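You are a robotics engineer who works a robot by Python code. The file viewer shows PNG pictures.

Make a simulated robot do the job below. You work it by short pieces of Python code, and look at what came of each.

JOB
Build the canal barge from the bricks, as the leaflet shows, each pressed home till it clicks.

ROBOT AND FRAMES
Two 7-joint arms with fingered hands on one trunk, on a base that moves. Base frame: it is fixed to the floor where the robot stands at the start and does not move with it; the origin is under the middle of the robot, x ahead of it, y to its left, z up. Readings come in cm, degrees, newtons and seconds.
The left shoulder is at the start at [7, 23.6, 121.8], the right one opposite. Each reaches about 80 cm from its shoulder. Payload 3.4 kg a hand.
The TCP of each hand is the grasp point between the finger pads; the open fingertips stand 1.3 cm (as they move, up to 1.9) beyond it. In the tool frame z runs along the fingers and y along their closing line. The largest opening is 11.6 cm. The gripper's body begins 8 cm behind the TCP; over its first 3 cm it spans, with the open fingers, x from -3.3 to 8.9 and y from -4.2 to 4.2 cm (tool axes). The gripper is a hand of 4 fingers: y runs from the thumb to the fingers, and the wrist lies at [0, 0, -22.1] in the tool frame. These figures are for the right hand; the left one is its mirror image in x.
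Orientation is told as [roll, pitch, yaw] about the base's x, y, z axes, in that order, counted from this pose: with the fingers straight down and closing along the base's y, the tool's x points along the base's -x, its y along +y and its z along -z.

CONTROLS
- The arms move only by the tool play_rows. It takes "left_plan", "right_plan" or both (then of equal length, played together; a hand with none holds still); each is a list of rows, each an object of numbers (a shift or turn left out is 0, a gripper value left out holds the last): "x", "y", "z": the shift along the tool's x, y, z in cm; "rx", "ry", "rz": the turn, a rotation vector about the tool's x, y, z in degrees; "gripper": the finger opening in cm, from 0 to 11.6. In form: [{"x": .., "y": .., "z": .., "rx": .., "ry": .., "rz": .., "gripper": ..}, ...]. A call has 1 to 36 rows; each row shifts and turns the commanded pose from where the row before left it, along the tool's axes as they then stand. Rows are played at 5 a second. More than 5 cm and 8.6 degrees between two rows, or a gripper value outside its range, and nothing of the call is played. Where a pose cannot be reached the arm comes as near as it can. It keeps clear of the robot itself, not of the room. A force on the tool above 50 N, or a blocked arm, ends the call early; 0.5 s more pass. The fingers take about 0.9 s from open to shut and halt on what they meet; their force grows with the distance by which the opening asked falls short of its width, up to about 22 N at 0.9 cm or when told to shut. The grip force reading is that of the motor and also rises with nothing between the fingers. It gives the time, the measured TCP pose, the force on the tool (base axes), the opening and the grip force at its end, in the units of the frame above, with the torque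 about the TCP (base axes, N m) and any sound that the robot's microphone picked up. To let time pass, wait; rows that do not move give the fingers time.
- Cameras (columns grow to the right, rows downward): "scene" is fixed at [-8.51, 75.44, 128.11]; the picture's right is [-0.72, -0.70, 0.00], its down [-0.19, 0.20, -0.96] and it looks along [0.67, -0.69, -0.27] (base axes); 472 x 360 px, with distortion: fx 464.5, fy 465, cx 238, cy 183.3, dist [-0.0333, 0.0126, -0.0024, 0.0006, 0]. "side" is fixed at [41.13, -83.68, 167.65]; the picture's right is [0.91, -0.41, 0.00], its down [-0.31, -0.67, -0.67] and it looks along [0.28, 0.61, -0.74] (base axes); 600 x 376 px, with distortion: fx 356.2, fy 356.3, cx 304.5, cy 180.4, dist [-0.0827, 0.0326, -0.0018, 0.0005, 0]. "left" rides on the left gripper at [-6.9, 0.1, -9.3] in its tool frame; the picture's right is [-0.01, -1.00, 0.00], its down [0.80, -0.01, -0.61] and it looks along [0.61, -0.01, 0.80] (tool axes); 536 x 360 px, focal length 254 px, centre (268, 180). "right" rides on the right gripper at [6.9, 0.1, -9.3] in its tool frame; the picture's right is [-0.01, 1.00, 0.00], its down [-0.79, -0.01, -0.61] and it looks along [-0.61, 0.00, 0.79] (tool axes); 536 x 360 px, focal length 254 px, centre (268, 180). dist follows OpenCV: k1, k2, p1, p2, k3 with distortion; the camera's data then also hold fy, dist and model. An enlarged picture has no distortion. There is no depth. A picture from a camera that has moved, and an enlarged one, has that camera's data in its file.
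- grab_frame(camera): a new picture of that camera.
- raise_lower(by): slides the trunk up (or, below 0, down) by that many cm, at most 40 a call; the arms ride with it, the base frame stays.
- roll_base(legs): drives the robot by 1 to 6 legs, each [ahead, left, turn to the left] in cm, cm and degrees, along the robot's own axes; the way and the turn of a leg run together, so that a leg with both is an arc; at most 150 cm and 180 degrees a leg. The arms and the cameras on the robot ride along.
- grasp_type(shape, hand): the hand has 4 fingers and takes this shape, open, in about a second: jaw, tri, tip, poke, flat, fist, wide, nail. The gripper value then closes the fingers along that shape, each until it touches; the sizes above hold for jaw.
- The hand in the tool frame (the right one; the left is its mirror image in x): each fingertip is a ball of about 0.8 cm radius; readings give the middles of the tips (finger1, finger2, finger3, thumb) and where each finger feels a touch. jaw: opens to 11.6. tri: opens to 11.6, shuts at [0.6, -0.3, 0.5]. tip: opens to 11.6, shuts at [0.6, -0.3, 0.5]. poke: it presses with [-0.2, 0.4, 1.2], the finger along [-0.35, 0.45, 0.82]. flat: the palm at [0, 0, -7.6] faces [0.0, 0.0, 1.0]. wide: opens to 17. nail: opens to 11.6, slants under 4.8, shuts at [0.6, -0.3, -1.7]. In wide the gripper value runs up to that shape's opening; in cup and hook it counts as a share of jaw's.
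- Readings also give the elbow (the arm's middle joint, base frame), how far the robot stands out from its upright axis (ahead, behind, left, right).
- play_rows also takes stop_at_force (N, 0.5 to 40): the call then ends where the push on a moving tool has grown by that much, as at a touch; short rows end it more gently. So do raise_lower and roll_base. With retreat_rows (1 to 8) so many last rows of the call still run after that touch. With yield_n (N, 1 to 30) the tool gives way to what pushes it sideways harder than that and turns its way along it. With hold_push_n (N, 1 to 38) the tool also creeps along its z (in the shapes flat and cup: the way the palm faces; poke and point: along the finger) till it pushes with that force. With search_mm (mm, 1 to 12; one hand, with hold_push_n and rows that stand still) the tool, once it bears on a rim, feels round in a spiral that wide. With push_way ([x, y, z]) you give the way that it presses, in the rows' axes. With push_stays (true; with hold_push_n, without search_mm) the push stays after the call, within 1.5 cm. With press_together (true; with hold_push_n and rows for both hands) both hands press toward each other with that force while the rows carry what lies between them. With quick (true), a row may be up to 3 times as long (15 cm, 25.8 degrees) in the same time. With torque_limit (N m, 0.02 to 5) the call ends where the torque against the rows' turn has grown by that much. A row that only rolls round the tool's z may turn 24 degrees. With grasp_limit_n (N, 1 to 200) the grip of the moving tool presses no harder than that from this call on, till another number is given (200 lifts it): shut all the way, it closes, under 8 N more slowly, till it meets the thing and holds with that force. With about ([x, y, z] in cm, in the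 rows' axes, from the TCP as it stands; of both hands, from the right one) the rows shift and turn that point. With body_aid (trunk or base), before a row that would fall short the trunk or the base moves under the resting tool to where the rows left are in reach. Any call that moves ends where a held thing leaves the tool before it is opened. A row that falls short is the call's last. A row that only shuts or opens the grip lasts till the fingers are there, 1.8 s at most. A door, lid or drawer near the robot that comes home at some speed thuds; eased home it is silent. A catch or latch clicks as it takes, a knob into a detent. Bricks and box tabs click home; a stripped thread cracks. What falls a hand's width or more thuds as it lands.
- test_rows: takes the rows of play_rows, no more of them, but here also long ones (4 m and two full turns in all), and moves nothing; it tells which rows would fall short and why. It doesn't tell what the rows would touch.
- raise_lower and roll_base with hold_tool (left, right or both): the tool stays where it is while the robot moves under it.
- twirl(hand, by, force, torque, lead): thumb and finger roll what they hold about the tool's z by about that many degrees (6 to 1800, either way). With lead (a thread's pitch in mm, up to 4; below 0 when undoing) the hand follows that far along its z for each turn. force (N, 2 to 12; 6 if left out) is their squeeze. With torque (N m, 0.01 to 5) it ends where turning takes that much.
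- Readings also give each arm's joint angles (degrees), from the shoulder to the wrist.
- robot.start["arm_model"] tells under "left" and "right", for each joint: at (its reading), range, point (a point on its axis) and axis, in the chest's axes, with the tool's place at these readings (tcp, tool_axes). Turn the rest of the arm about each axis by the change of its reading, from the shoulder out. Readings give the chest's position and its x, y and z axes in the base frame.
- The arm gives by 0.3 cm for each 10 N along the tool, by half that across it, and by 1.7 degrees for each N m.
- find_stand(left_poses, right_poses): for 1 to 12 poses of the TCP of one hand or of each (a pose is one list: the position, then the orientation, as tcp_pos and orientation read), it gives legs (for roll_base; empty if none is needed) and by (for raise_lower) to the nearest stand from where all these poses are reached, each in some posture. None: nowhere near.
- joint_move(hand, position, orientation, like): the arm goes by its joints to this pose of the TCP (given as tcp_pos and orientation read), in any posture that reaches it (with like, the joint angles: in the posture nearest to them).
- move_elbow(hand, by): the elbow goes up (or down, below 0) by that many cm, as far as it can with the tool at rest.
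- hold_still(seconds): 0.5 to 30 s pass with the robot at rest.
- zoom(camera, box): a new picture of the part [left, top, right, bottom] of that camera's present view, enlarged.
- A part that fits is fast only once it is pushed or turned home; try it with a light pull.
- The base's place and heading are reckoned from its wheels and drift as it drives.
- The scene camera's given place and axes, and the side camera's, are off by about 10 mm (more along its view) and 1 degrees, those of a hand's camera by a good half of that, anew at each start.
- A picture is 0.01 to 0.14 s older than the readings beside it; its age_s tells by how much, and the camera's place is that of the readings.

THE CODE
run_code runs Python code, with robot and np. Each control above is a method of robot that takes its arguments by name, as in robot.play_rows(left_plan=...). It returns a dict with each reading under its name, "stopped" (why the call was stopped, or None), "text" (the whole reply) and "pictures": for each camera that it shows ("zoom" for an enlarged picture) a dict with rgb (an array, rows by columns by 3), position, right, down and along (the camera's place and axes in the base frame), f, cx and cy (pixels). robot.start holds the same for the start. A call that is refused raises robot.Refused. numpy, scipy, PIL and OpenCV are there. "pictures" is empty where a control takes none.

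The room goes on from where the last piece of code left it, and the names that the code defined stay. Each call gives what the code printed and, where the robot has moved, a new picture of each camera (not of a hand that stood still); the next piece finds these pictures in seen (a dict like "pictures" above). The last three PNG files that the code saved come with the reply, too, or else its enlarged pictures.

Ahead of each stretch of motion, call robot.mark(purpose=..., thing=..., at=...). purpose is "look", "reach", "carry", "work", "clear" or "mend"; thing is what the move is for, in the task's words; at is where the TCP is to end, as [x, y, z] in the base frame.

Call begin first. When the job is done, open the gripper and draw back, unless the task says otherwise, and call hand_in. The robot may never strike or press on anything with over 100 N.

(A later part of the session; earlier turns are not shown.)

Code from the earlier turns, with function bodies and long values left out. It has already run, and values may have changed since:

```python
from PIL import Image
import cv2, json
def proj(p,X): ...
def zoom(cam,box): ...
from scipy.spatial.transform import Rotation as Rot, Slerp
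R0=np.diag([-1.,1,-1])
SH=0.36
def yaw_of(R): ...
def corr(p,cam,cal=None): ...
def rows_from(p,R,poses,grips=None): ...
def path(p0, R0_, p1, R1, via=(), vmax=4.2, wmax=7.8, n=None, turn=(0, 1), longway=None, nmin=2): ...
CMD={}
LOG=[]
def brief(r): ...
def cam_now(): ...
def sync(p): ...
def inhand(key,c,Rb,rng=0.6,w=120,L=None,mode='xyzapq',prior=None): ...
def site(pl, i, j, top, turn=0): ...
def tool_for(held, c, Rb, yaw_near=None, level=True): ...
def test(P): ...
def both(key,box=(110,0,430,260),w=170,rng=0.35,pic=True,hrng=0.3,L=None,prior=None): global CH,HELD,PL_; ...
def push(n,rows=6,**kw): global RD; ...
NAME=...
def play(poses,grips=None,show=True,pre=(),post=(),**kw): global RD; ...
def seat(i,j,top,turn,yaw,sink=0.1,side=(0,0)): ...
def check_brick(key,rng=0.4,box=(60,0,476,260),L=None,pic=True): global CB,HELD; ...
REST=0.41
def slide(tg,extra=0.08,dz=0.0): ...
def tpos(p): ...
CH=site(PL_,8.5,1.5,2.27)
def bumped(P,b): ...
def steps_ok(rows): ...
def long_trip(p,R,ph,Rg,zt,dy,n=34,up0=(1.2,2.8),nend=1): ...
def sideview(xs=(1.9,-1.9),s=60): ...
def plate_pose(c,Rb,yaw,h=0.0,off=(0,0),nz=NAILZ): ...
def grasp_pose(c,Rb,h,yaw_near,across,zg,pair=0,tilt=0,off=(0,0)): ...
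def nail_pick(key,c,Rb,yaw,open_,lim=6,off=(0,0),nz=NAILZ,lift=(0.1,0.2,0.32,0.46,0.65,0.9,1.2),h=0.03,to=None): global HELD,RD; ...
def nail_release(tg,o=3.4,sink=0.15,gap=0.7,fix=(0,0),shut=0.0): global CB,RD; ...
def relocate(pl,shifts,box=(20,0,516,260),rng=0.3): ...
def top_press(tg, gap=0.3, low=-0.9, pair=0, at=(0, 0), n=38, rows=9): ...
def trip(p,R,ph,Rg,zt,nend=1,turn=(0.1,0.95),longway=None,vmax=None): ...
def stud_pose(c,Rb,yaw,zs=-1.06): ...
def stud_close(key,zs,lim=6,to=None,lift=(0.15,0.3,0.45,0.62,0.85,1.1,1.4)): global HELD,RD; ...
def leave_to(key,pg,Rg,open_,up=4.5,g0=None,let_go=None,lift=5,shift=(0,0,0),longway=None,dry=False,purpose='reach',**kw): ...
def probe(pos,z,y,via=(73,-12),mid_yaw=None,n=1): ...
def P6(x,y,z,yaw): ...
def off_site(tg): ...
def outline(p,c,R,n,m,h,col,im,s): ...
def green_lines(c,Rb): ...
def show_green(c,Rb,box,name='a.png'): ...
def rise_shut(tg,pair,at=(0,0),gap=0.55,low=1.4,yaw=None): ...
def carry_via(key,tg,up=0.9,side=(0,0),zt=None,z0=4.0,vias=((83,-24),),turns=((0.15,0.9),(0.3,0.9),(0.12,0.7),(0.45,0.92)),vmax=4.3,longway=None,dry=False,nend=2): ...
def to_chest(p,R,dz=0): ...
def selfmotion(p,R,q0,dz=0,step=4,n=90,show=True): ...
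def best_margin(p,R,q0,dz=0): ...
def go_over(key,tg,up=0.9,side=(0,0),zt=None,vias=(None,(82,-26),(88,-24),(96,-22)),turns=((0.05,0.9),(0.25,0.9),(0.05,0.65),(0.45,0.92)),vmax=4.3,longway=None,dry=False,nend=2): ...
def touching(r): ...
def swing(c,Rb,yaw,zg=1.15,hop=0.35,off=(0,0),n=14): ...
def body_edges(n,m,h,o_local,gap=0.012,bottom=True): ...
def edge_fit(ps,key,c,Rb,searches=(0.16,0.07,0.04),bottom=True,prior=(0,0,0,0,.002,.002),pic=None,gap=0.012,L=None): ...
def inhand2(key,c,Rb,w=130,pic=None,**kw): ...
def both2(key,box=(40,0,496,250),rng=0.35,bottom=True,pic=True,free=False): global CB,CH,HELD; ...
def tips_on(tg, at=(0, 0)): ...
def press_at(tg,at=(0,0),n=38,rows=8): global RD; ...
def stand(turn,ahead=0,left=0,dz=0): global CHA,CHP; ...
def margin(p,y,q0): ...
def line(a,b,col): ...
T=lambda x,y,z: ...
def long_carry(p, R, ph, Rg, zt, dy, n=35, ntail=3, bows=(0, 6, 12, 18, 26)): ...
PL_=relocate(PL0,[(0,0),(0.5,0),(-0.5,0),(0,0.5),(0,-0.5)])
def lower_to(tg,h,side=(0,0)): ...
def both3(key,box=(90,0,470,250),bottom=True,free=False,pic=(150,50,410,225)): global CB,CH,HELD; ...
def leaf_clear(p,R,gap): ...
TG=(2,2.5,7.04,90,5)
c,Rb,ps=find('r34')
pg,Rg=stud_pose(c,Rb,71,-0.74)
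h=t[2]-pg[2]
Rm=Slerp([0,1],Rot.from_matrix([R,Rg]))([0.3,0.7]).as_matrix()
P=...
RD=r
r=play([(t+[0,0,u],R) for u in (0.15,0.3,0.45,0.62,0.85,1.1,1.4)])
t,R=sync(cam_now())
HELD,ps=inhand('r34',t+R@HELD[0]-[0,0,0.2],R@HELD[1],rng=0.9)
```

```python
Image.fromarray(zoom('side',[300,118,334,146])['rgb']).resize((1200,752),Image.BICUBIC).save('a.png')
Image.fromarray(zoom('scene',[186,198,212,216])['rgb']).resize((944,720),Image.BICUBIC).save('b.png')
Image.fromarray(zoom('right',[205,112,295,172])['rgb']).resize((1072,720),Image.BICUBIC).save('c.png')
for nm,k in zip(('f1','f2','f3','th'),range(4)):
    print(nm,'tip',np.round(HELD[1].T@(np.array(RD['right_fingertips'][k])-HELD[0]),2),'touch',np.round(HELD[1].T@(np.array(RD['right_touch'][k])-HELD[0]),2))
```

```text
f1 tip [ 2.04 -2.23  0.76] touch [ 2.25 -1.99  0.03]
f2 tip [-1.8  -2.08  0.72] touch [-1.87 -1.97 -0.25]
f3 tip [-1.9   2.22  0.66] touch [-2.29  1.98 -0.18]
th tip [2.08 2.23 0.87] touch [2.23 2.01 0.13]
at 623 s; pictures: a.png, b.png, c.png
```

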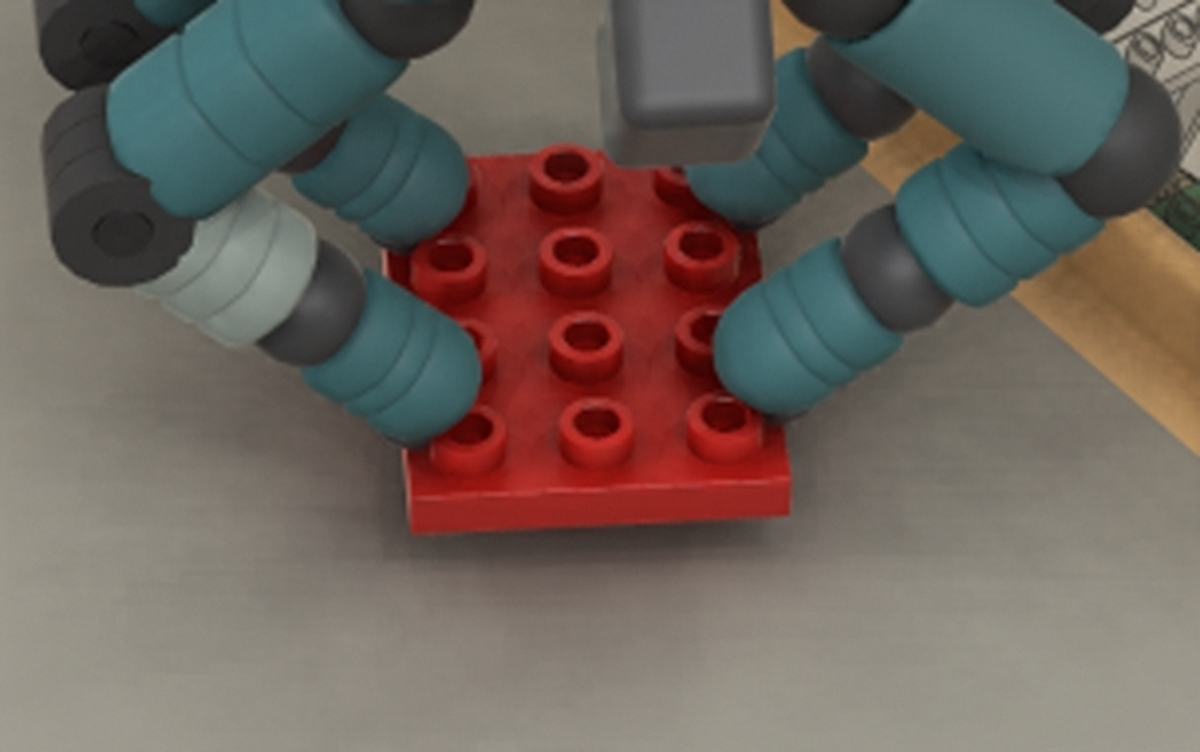

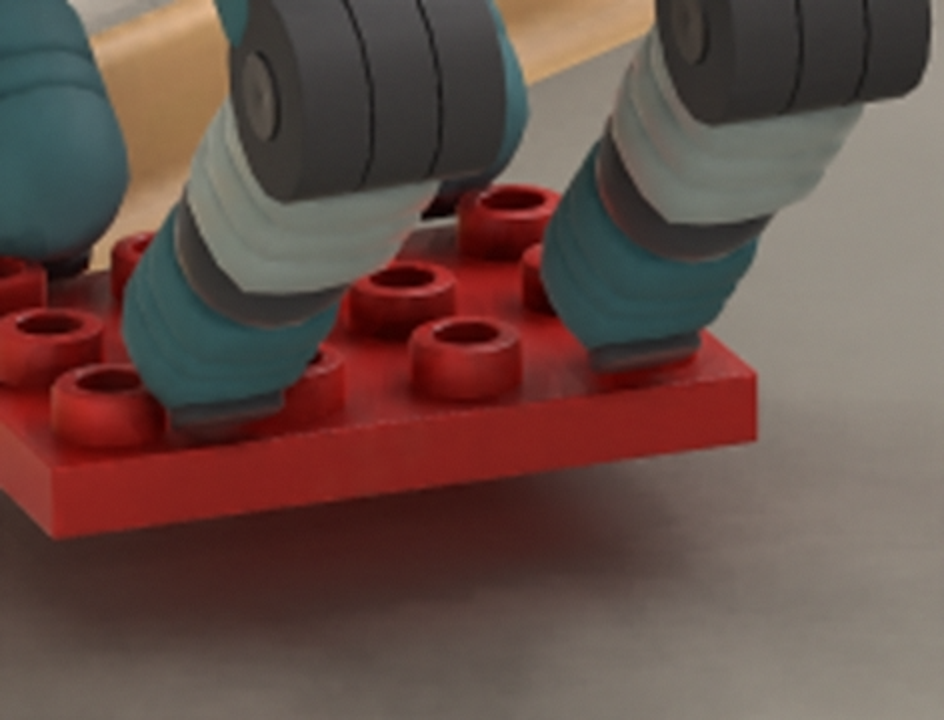

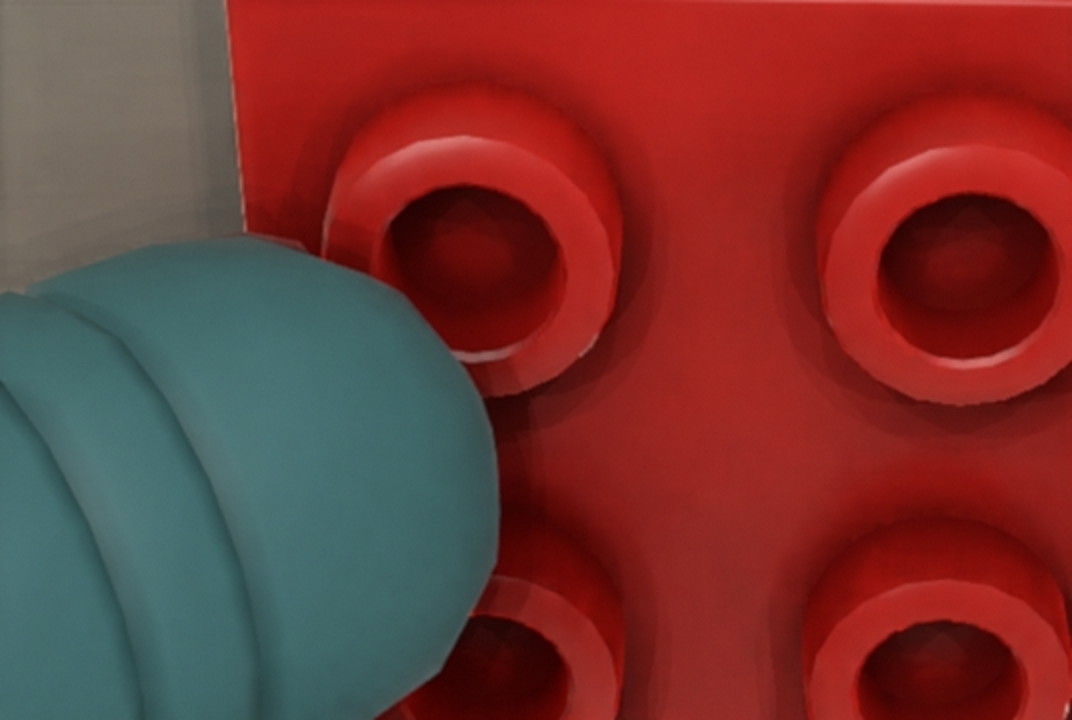

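```python
i,j,top,turn,yaw=TG; ct,Rt=site(PL_,i,j,top,turn); pt,Rt_=tool_for(HELD,ct,Rt,yaw); ph=pt+[0,0,REST+0.75]; p,R=CMD['right']; print(pt,Rot.from_matrix(Rt_@R0.T).as_euler('ZYX',degrees=True))
via=[p+[0,-0.5,3.5],np.array([81.5,-18,89.5]),np.array([79,-34,97.0]),np.r_[ph[:2],96.2]]
P=path(p,R,ph,Rt_,via=via,vmax=3.0,turn=(0.1,0.9)); print(len(P),steps_ok(rows_from(p,R,P))); test(P+[(pt,Rt_)])
for q,Rq in P:
    cw=q+Rq@HELD[0]; l=PL_[1].T@(cw-PL_[0]); print(np.round(q,1),round(yaw_of(Rq@R0.T)),'t',np.round(tpos(cw),1),'i',round(l[0]/1.6+6.5,1),'foot z',round(cw[2]-1.0,1),leaf_clear(q,Rq,6)[0])
Image.fromarray(seen['side']['rgb']).save('a.png')
```

```text
[ 77.59 -44.99  93.05] [5.83 1.64 0.98]
21 True
['every row is in reach', 'right fingertips at the last pose, as now bent (base frame): [[75.6, -42.8, 95.1], [79.4, -42.7, 95.0], [79.8, -47.0, 95.1], [76.0, -47.2, 95.2]]']
[83.2 -0.8 87.8] 71 t [ 81.9 -14.7] i -25.3 foot z 87.8 2.8
[83.2 -1.4 88.4] 71 t [ 81.7 -15.3] i -24.9 foot z 88.4 3.2
[83.  -2.6 89. ] 71 t [ 81.4 -16.5] i -24.2 foot z 89.0 3.8
[82.8 -4.5 89.5] 69 t [ 80.9 -18.3] i -23.0 foot z 89.5 4.5
[82.6 -7.  90. ] 66 t [ 80.2 -20.7] i -21.5 foot z 90.0 5.4
[82.2 -9.8 90.5] 62 t [ 79.4 -23.4] i -19.7 foot z 90.5 6.5
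[ 81.9 -12.7  91. ] 57 t [ 78.6 -26.2] i -18.0 foot z 91.0 7.6
[ 81.5 -15.5  91.5] 51 t [ 77.8 -28.9] i -16.2 foot z 91.5 8.7
[ 81.2 -18.4  92. ] 46 t [ 77.  -31.7] i -14.4 foot z 92.0 9.9
[ 80.8 -21.3  92.6] 41 t [ 76.1 -34.5] i -12.7 foot z 92.5 11.2
[ 80.4 -24.1  93.1] 36 t [ 75.3 -37.2] i -10.9 foot z 93.1 12.4
[ 80.  -27.   93.6] 31 t [ 74.4 -40. ] i -9.1 foot z 93.6 13.7
[ 79.6 -29.8  94.1] 26 t [ 73.6 -42.8] i -7.4 foot z 94.1 15.1
[ 79.3 -32.7  94.5] 20 t [ 72.7 -45.5] i -5.6 foot z 94.5 16.4
[ 78.9 -35.6  94.9] 15 t [ 71.9 -48.3] i -3.8 foot z 94.9 17.8
[ 78.5 -38.5  95.2] 11 t [ 71.  -51.1] i -2.0 foot z 95.2 19.1
[ 78.1 -40.9  95.3] 8 t [ 70.2 -53.5] i -0.5 foot z 95.3 19.7
[ 77.9 -42.9  95.2] 6 t [ 69.7 -55.4] i 0.7 foot z 95.2 20.1
[ 77.7 -44.2  94.9] 6 t [ 69.3 -56.7] i 1.5 foot z 94.9 20.3
[ 77.6 -44.9  94.5] 6 t [ 69.1 -57.3] i 2.0 foot z 94.4 20.3
[ 77.6 -45.   94.2] 6 t [ 69.  -57.4] i 2.0 foot z 94.2 20.2
at 623 s; pictures: scene, side, a.png
```

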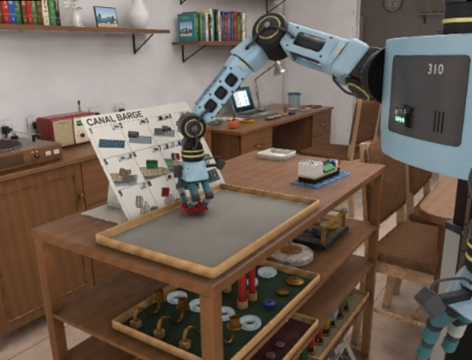

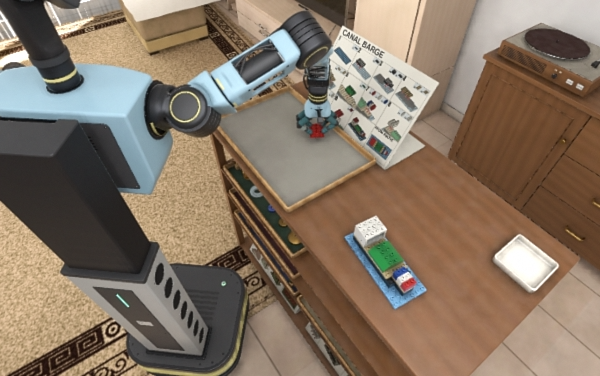

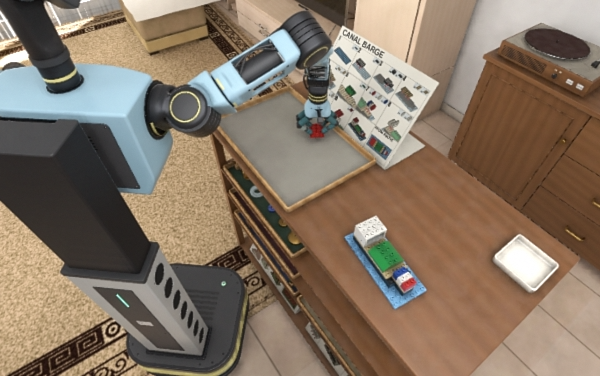

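```python
robot.mark(purpose='carry',thing=NAME['r34'],at=pt.round(1).tolist())
r=play(P)
Image.fromarray(zoom('scene',[288,140,343,182])['rgb']).resize((944,720),Image.BICUBIC).save('b.png')
PL0=(PL_[0].copy(),PL_[1].copy())
both('r34',box=(20,0,516,260)); print('off',off_site(TG))
```

```text
time_s: 628.2 | right_tcp_pos: [77.67, -44.84, 94.48] | right_orientation: [0.5, 1.5, 6.0] | right_contact_force: [1.0, 0.4, 0.6] | right_wrist_torque: [-0.01, -0.01, -0.02] | right_finger_gap: 2.77 | right_grip_force: 3.7 | right_fingertips: [[1.91, 2.26, -1.72], [-1.93, 2.11, -1.71], [-1.88, -2.17, -1.71], [2.05, -2.11, -1.82]] | right_touch: [[2.17, 2.07, -0.89], [-1.76, 1.93, -0.83], [-2.3, -2.03, -0.87], [2.2, -1.98, -0.84]] | right_joint angles: [22.5, 138.5, -101.6, 100.8, -25.7, 38.6, 68.0] | right joints allow a turn about the tool's z of: [160.0, -260.0]
   reading - command [0.08 0.15 0.27] [-0.46 -0.19  0.18]
model: studs 26 res 0.0054 moved [-0.03  0.1  -0.19] lean [ -0.06   0.05 -85.45]
held: studs 10 res 0.0077 in tool [-0.13  0.01 -0.92] lean [  -0.39    0.35 -175.17] world [ 77.91 -44.8   95.26]
brick at i,j,top 1.9775134556789888 2.6384607026909888 8.455 turn [-89.73   0.41  -0.33]
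off [-0.04  0.22  1.42]
at 628 s; pictures: scene, right, side, b.png, a.png
```

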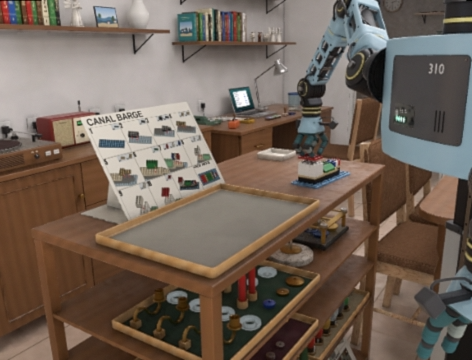

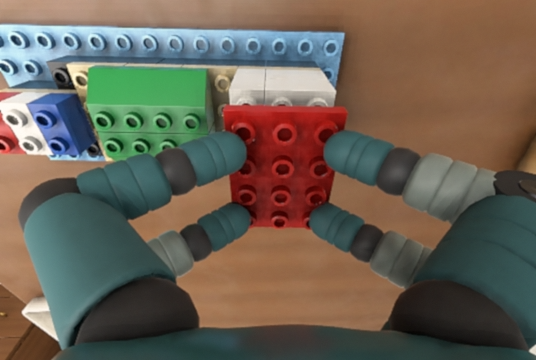

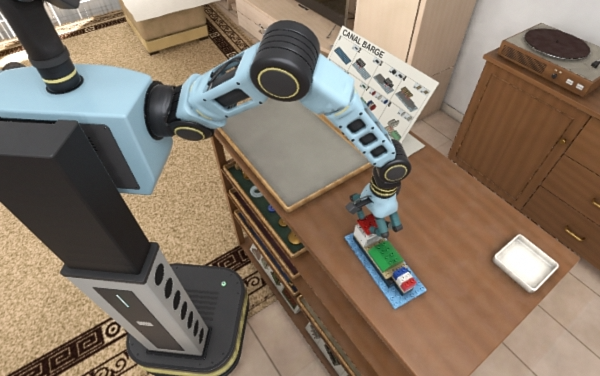

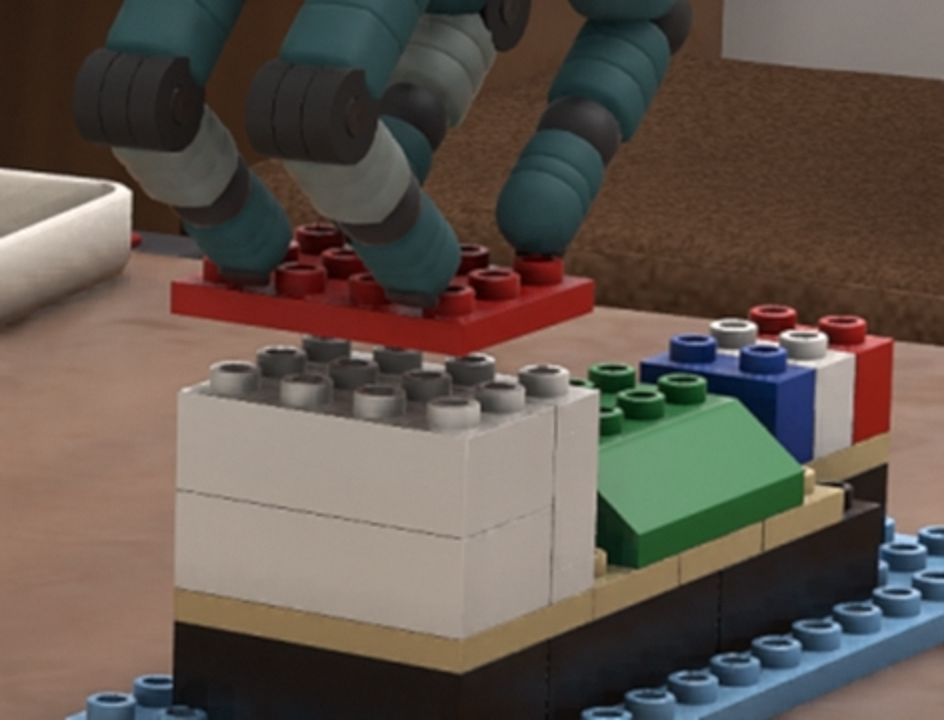

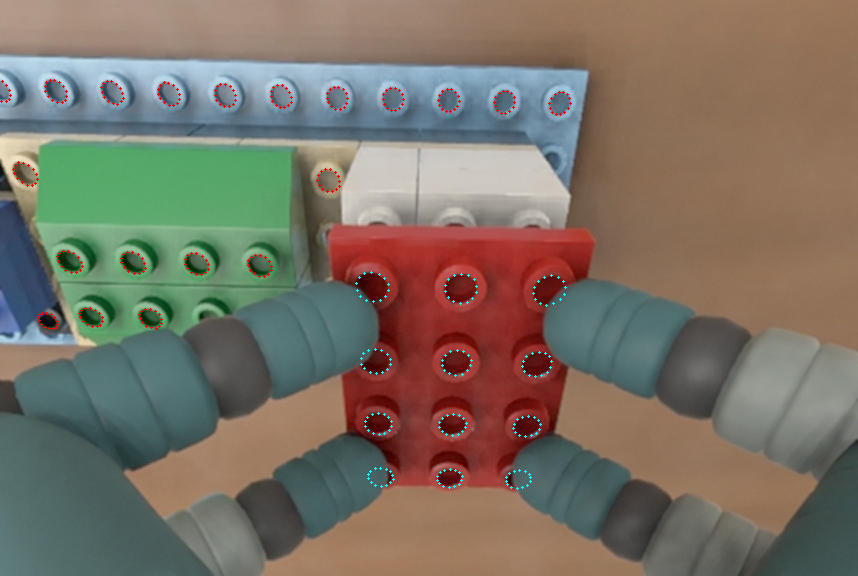

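```python
r=seat(*TG,sink=0.1,side=(0,-0.03))
both('r34',box=(20,0,516,260)); print('off',off_site(TG))
Image.fromarray(zoom('scene',[293,145,343,183])['rgb']).resize((944,720),Image.BICUBIC).save('b.png')
```

```text
time_s: 629.6 | right_tcp_pos: [77.36, -44.91, 93.44] | right_orientation: [0.5, 1.8, 5.8] | right_contact_force: [-0.1, -0.2, 1.4] | right_wrist_torque: [0.01, -0.04, -0.01] | right_finger_gap: 2.78 | right_grip_force: 4.0 | right_fingertips: [[1.91, 2.26, -1.72], [-1.93, 2.11, -1.71], [-1.88, -2.17, -1.71], [2.05, -2.11, -1.82]] | right_touch: [[2.1, 2.17, -0.89], [-1.65, 1.98, -0.82], [-2.26, -1.97, -0.84], [2.23, -2.05, -0.87]] | right_joint angles: [22.8, 137.1, -102.7, 100.6, -25.6, 37.4, 68.0] | right joints allow a turn about the tool's z of: [160.0, -260.0]
   reading - command [-0.14 -0.04  0.28] [ 0.33 -0.12  0.15]
model: studs 22 res 0.0043 moved [-0.03 -0.05  0.04] lean [ -0.1    0.12 -85.55]
held: studs 10 res 0.0073 in tool [-0.13  0.03 -0.93] lean [  -0.01    0.16 -175.57] world [ 77.56 -44.98  94.31]
brick at i,j,top 2.0365075514810673 2.4191171316319373 7.456 turn [-90.02   0.26   0.1 ]
off [ 0.06 -0.13  0.42]
at 630 s; pictures: scene, right, side, a.png, b.png
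```

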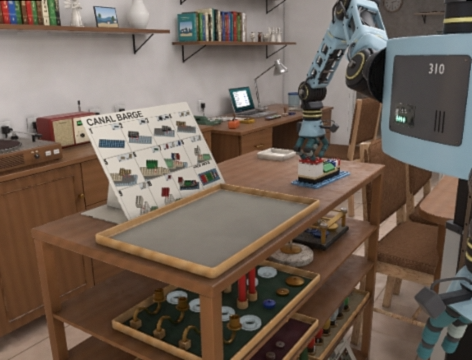

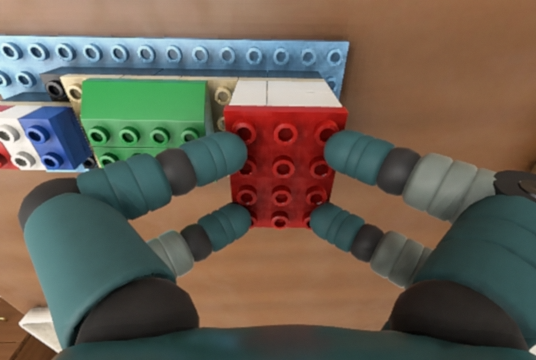

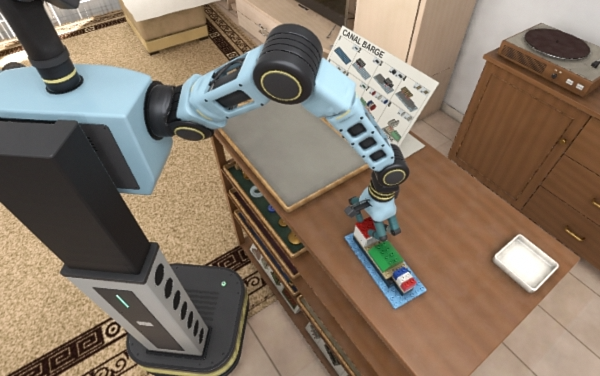

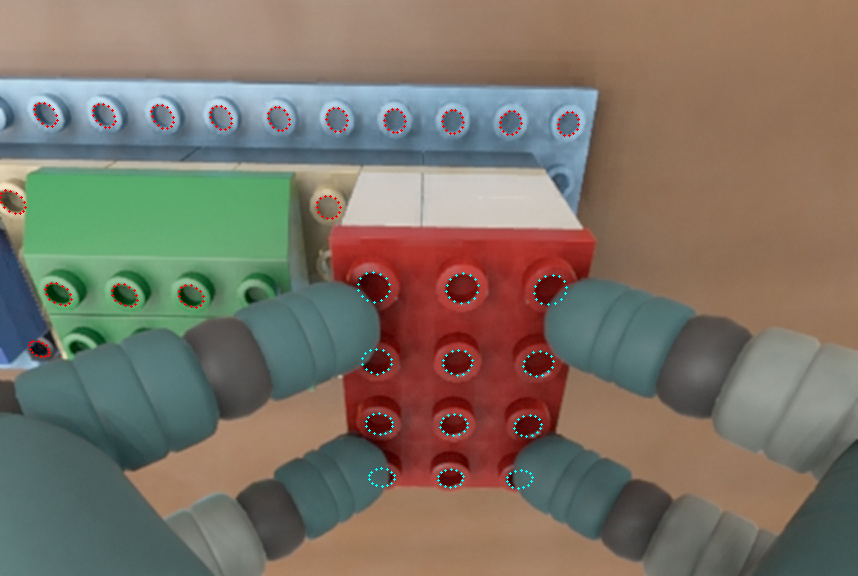

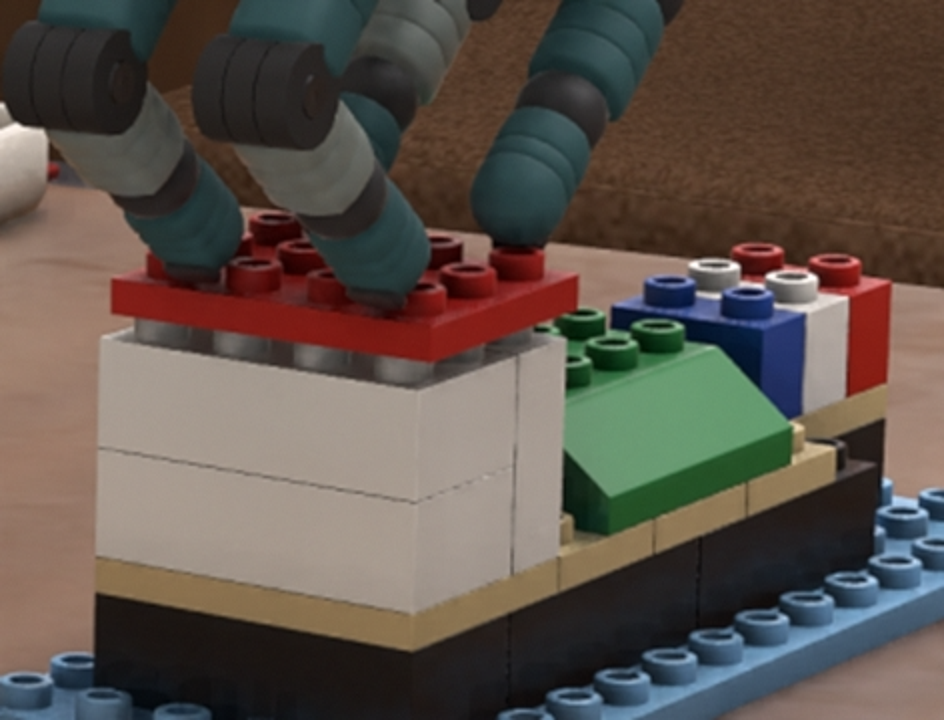

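```python
r=slide(TG,0.05,dz=0.0)
both('r34',box=(20,0,516,260)); print('off',off_site(TG))
Image.fromarray(zoom('scene',[293,145,343,183])['rgb']).resize((944,720),Image.BICUBIC).save('b.png')
```

```text
slide [-0.06  0.13  0.  ]
time_s: 630.4 | right_tcp_pos: [77.54, -44.81, 93.38] | right_orientation: [0.6, 1.8, 5.6] | right_contact_force: [-1.3, -0.1, 2.5] | right_wrist_torque: [0.07, -0.04, 0.0] | right_finger_gap: 2.79 | right_grip_force: 5.7 | right_fingertips: [[1.91, 2.26, -1.72], [-1.93, 2.11, -1.71], [-1.88, -2.17, -1.71], [2.05, -2.11, -1.82]] | right_touch: [[2.13, 2.15, -0.83], [-1.8, 2.07, -0.85], [-2.33, -1.92, -0.89], [2.23, -1.86, -1.03]] | right_joint angles: [22.7, 136.9, -102.5, 100.5, -25.6, 37.4, 68.2] | right joints allow a turn about the tool's z of: [160.0, -260.0]
   reading - command [-0.03  0.12  0.  ] [ 0.   -0.01  0.06]
model: studs 22 res 0.0046 moved [-0.08 -0.05  0.09] lean [ -0.03  -0.01 -85.43]
held: studs 10 res 0.0073 in tool [-0.13  0.04 -0.94] lean [   0.3     0.57 -175.49] world [ 77.56 -44.87  94.34]
brick at i,j,top 1.949745671357019 2.496209677014139 7.414 turn [-90.06   0.6    0.29]
off [-0.08 -0.01  0.37]
at 630 s; pictures: scene, side, a.png, b.png
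```

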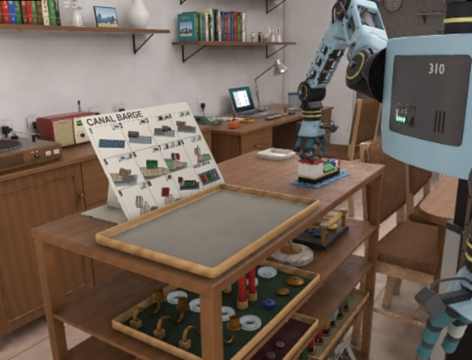

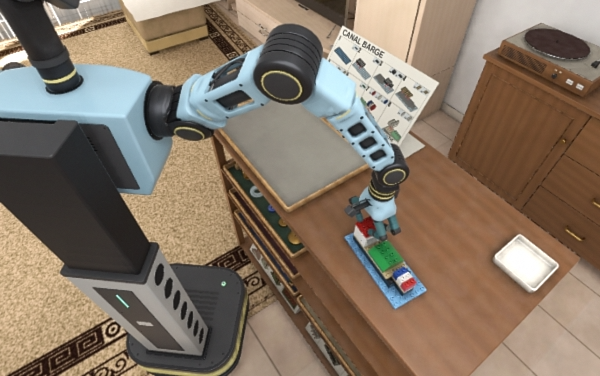

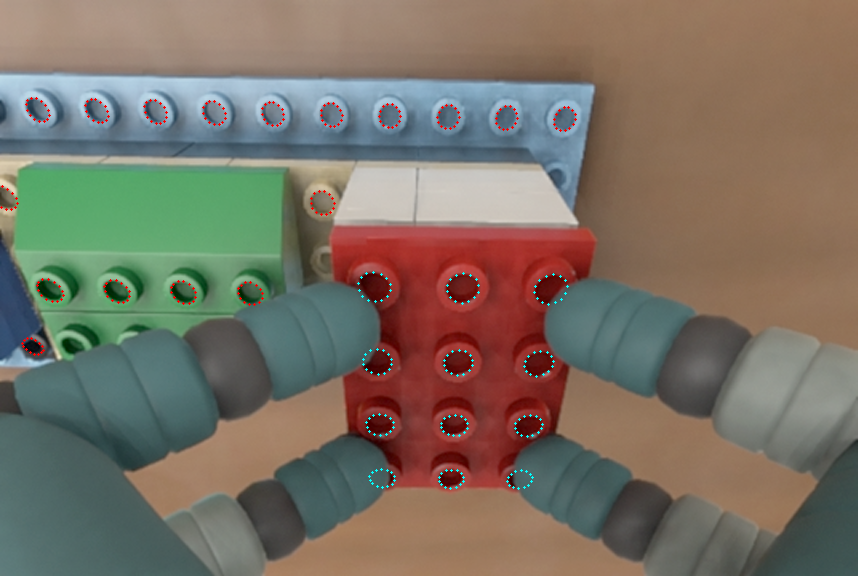

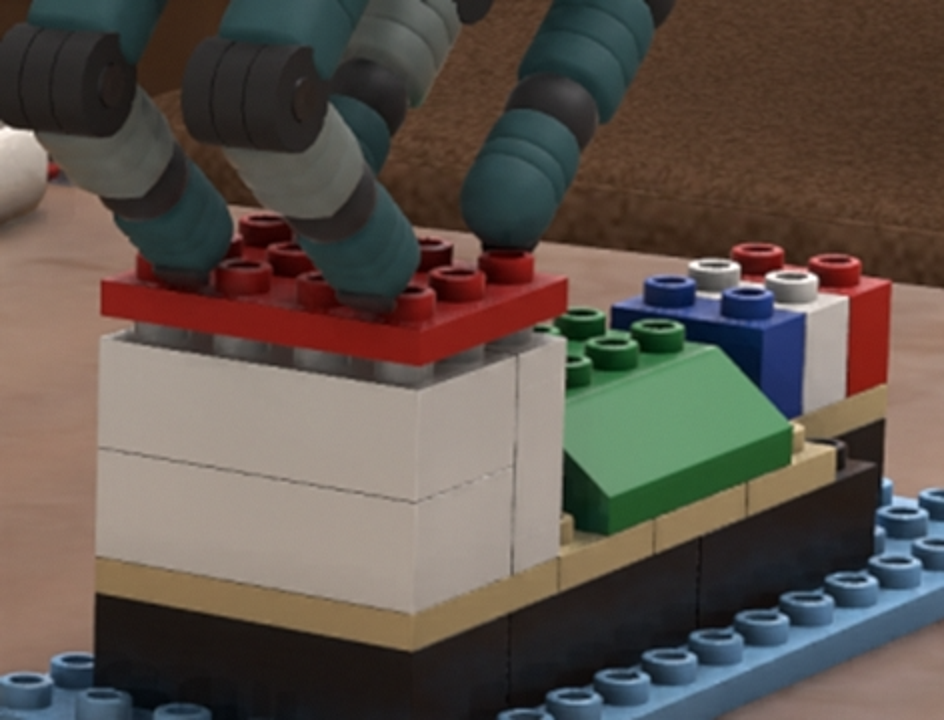

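```python
p=corr(zoom('right',[205,62,365,170]),'right'); s=2.0
im=np.array(Image.fromarray(p['rgb']).resize((1072,720),Image.BICUBIC))
def dots(p,im,pts,col,s):
    for u in (proj(p,np.array(pts))+.5)*s-.5: cv2.circle(im,(int(round(u[0])),int(round(u[1]))),1,col,-1)
cc,Rc=site(PL_,2,2.5,6.40,90); g=0.04
for sy in (-1,1):
    for sx in (-1,1): dots(p,im,[cc+Rc@np.array([sx*(3.2-g),sy*(2.4-g),-SH-z]) for z in np.linspace(0,3.84,14)],(0,0,255),s)
for sx in (-1,1): dots(p,im,[cc+Rc@np.array([sx*(3.2-g),y,-SH]) for y in np.linspace(-2.36,2.36,20)],(0,0,255),s)
for z in (0,0.64):
    for sx in (-1,1): dots(p,im,[CH[0]+CH[1]@np.array([sx*(3.2-g),y,-SH-z]) for y in np.linspace(-2.36,2.36,20)],(0,255,0),s)
for sy in (-1,1): dots(p,im,[CH[0]+CH[1]@np.array([x,sy*2.36,-SH]) for x in np.linspace(-3.16,3.16,30)],(0,255,0),s)
Image.fromarray(im).save('a.png')
Image.fromarray(zoom('scene',[297,156,325,177])['rgb']).resize((1180,900),Image.BICUBIC).save('b.png')
Image.fromarray(zoom('side',[350,212,390,250])['rgb']).resize((1200,752),Image.BICUBIC).save('c.png')
```

```text
at 630 s; pictures: a.png, b.png, c.png
```

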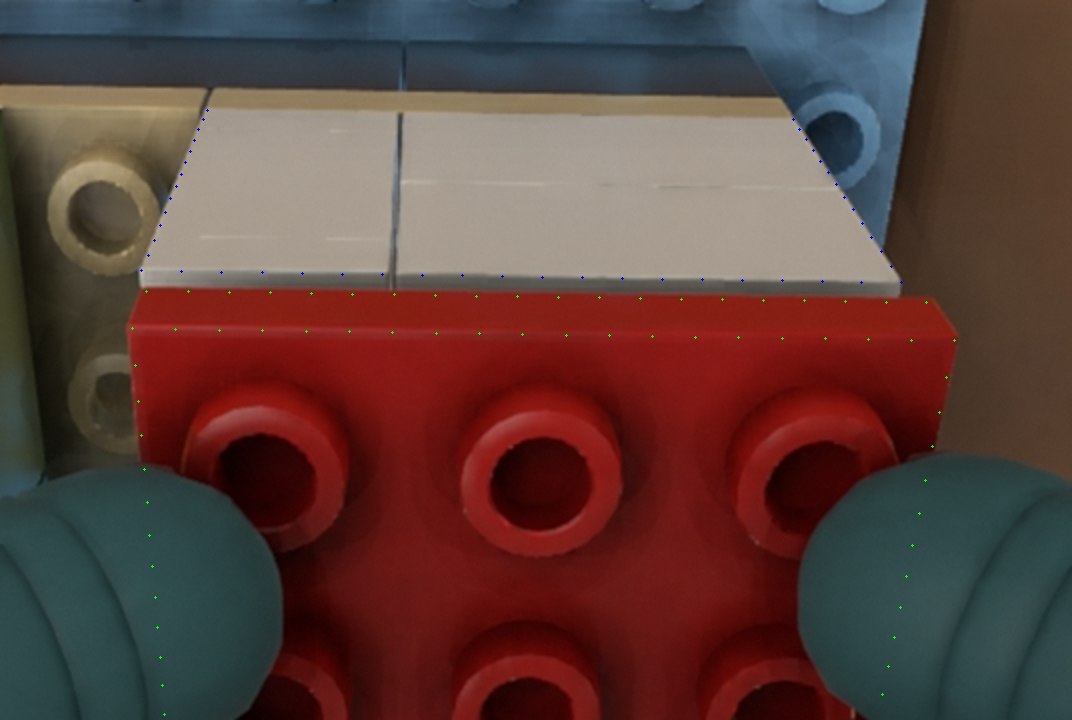

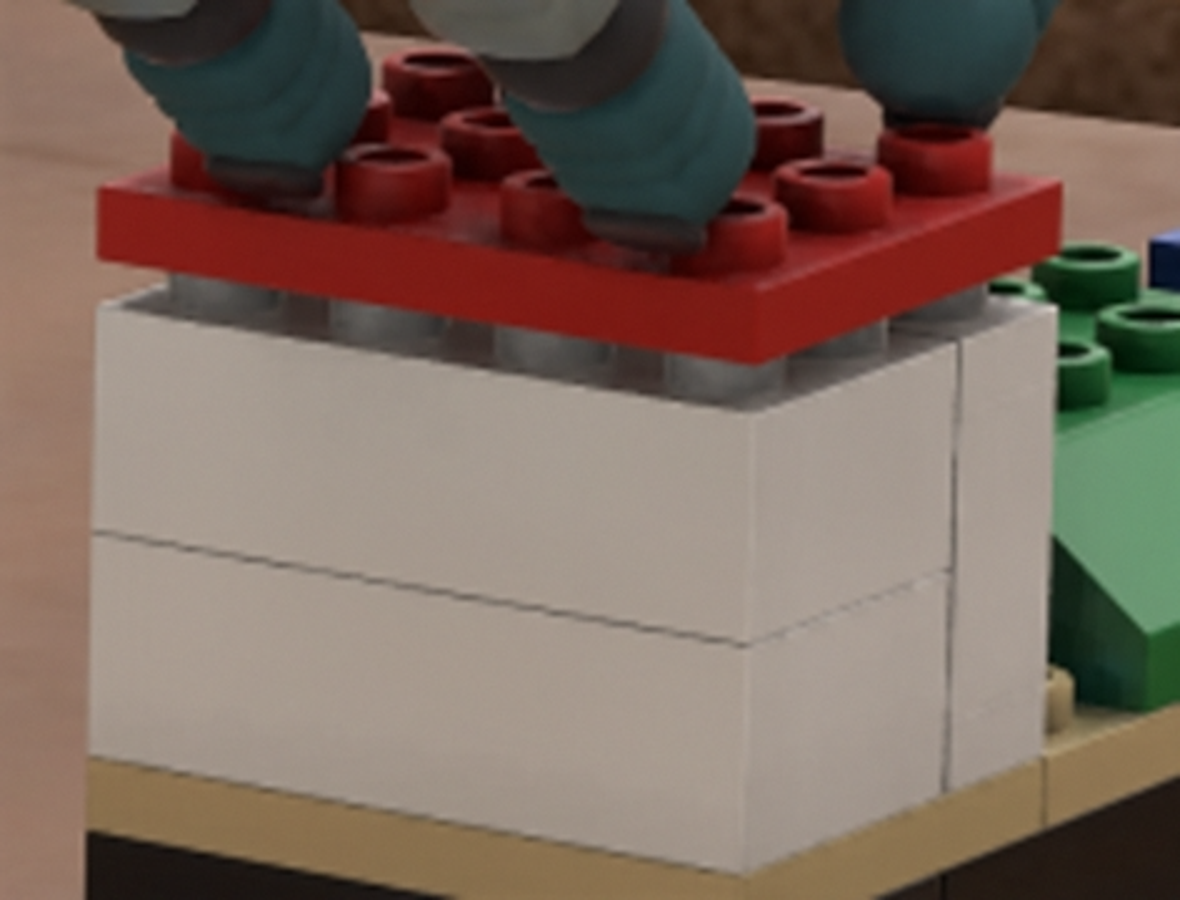

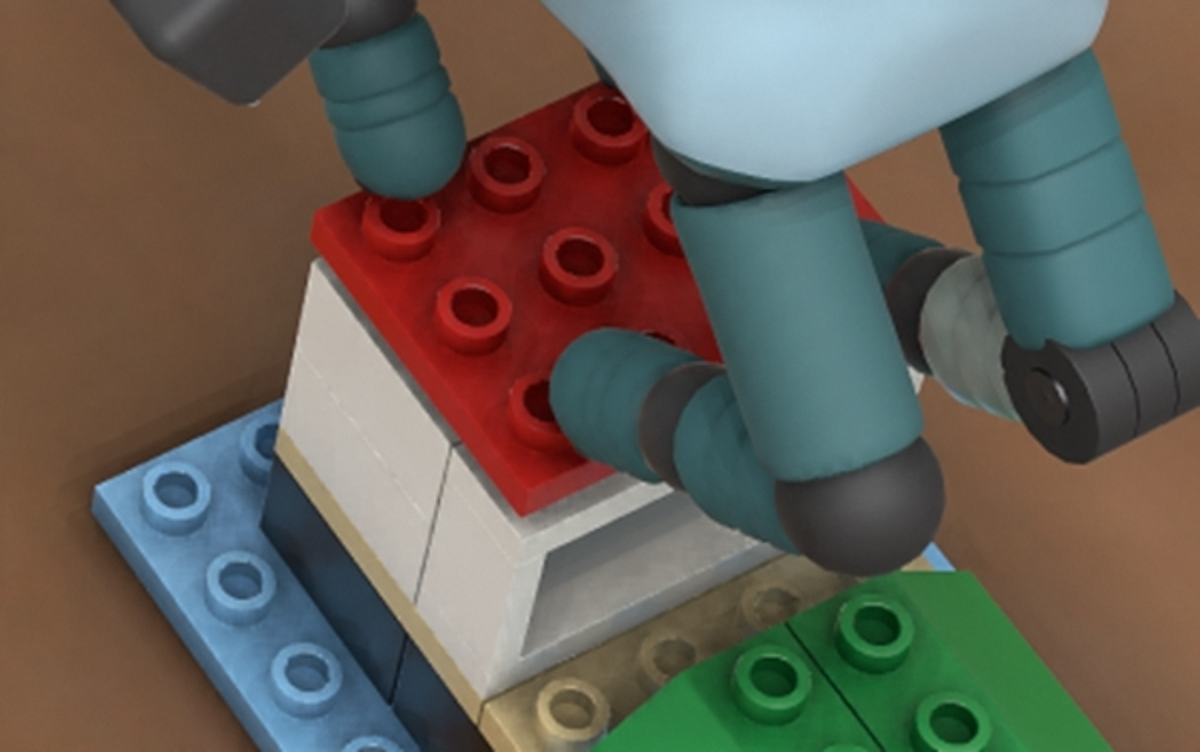

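```python
p,R=CMD['right']; d=PL_[1]@np.array([0.10,0.04,0])
r=play([(p+d*.5,R),(p+d,R),(p+d,R)])
both('r34',box=(20,0,516,260)); print('off',off_site(TG))
Image.fromarray(zoom('scene',[297,156,325,177])['rgb']).resize((1180,900),Image.BICUBIC).save('b.png')
```

```text
time_s: 631.2 | right_tcp_pos: [77.51, -45.07, 93.36] | right_orientation: [0.5, 2.0, 5.7] | right_contact_force: [0.1, 1.0, 0.8] | right_wrist_torque: [0.02, -0.01, 0.0] | right_finger_gap: 2.79 | right_grip_force: 4.6 | right_fingertips: [[1.92, 2.33, -1.7], [-1.9, 2.19, -1.75], [-1.95, -2.07, -1.65], [2.05, -2.11, -1.82]] | right_touch: [[2.13, 2.23, -0.78], [-1.86, 1.96, -0.75], [-2.32, -1.93, -0.89], [2.19, -1.95, -1.0]] | right_joint angles: [22.9, 136.6, -102.6, 100.0, -25.5, 37.6, 68.0] | right joints allow a turn about the tool's z of: [160.0, -260.0]
   reading - command [ 0.05 -0.06 -0.05] [-0.01  0.29  0.08]
model: studs 22 res 0.0045 moved [0.17 0.11 0.04] lean [ -0.09   0.01 -85.47]
held: studs 10 res 0.0072 in tool [-0.12  0.06 -0.93] lean [   0.63    0.29 -175.47] world [ 77.81 -44.83  94.34]
brick at i,j,top 1.9988779337698155 2.529336667618955 7.374 turn [-90.     0.38   0.64]
off [-0.    0.05  0.33]
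at 631 s; pictures: scene, side, a.png, b.png
```

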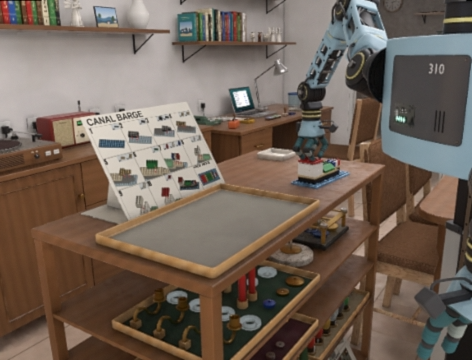

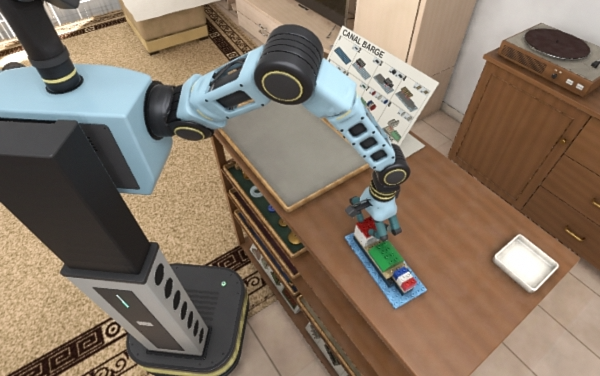

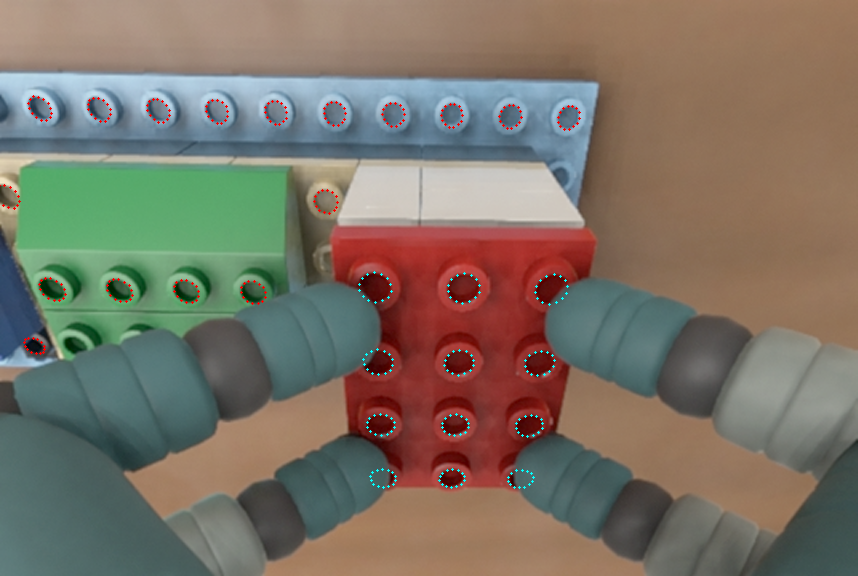

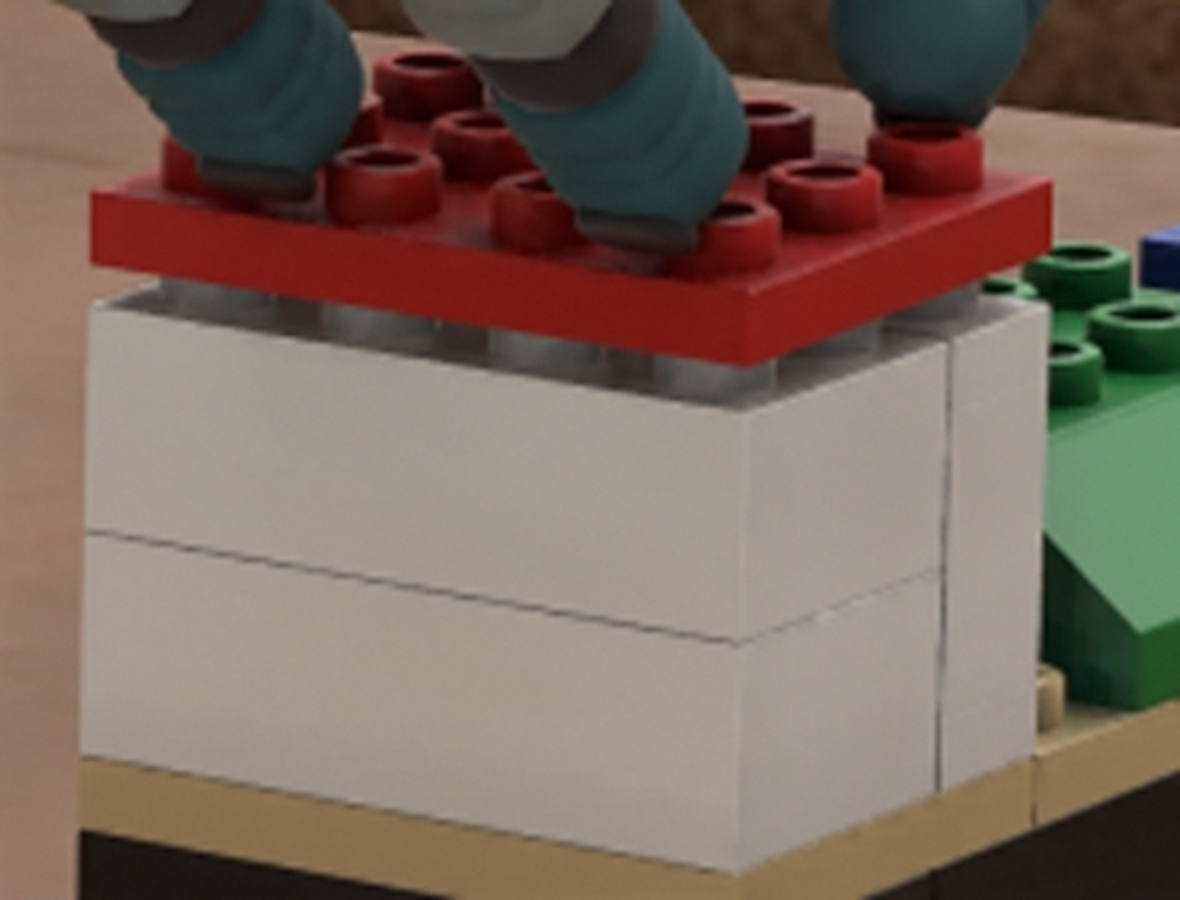

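```python
t,R=CMD['right']; way=(R.T@np.array([0,0,-1.0])).round(4).tolist(); print(way)
robot.mark(purpose='work',thing=NAME['r34'],at=np.round(t-[0,0,0.7],1).tolist())
r=push(38,10,push_way=way)
CB=site(PL_,2,2.5,7.08,90); check_brick('r34',rng=0.3,box=(20,0,516,260)); print('off',off_site(TG))
Image.fromarray(zoom('scene',[293,145,343,183])['rgb']).resize((944,720),Image.BICUBIC).save('b.png')
```

```text
[-0.0324, -0.0089, 0.9994]
time_s: 633.4 | right_tcp_pos: [77.47, -44.92, 92.69] | right_orientation: [0.0, 1.6, 5.5] | right_contact_force: [0.6, 1.8, 37.3] | right_mean force: [1.33, 1.1, 26.0] | right_wrist_torque: [0.0, 0.12, -0.07] | right_finger_gap: 3.09 | right_grip_force: 6.6 | right_fingertips: [[1.86, 2.29, -1.94], [-1.93, 2.18, -1.88], [-1.97, -2.25, -1.93], [1.86, -2.23, -1.86]] | right_touch: [[2.13, 2.08, -1.17], [-1.87, 1.98, -1.13], [-2.24, -2.01, -1.09], [2.12, -1.9, -1.19]] | right_joint angles: [23.1, 134.4, -103.2, 98.2, -25.3, 37.0, 68.0] | right joints allow a turn about the tool's z of: [160.0, -260.0] | heard: click
model: studs 20 res 0.0038 moved [ 0.04 -0.02 -0.04] lean [ -0.09   0.13 -85.46]
held: studs 10 res 0.007 in tool [-0.13  0.03 -1.2 ] lean [ 0.18 -0.7   4.49] world [ 77.84 -44.87  93.95]
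brick at i,j,top 2.004396218603371 2.524998897045345 7.002 turn [89.95 -0.79  0.05]
off [ 0.01  0.04 -0.04]
at 633 s; pictures: scene, right, side, a.png, b.png
```

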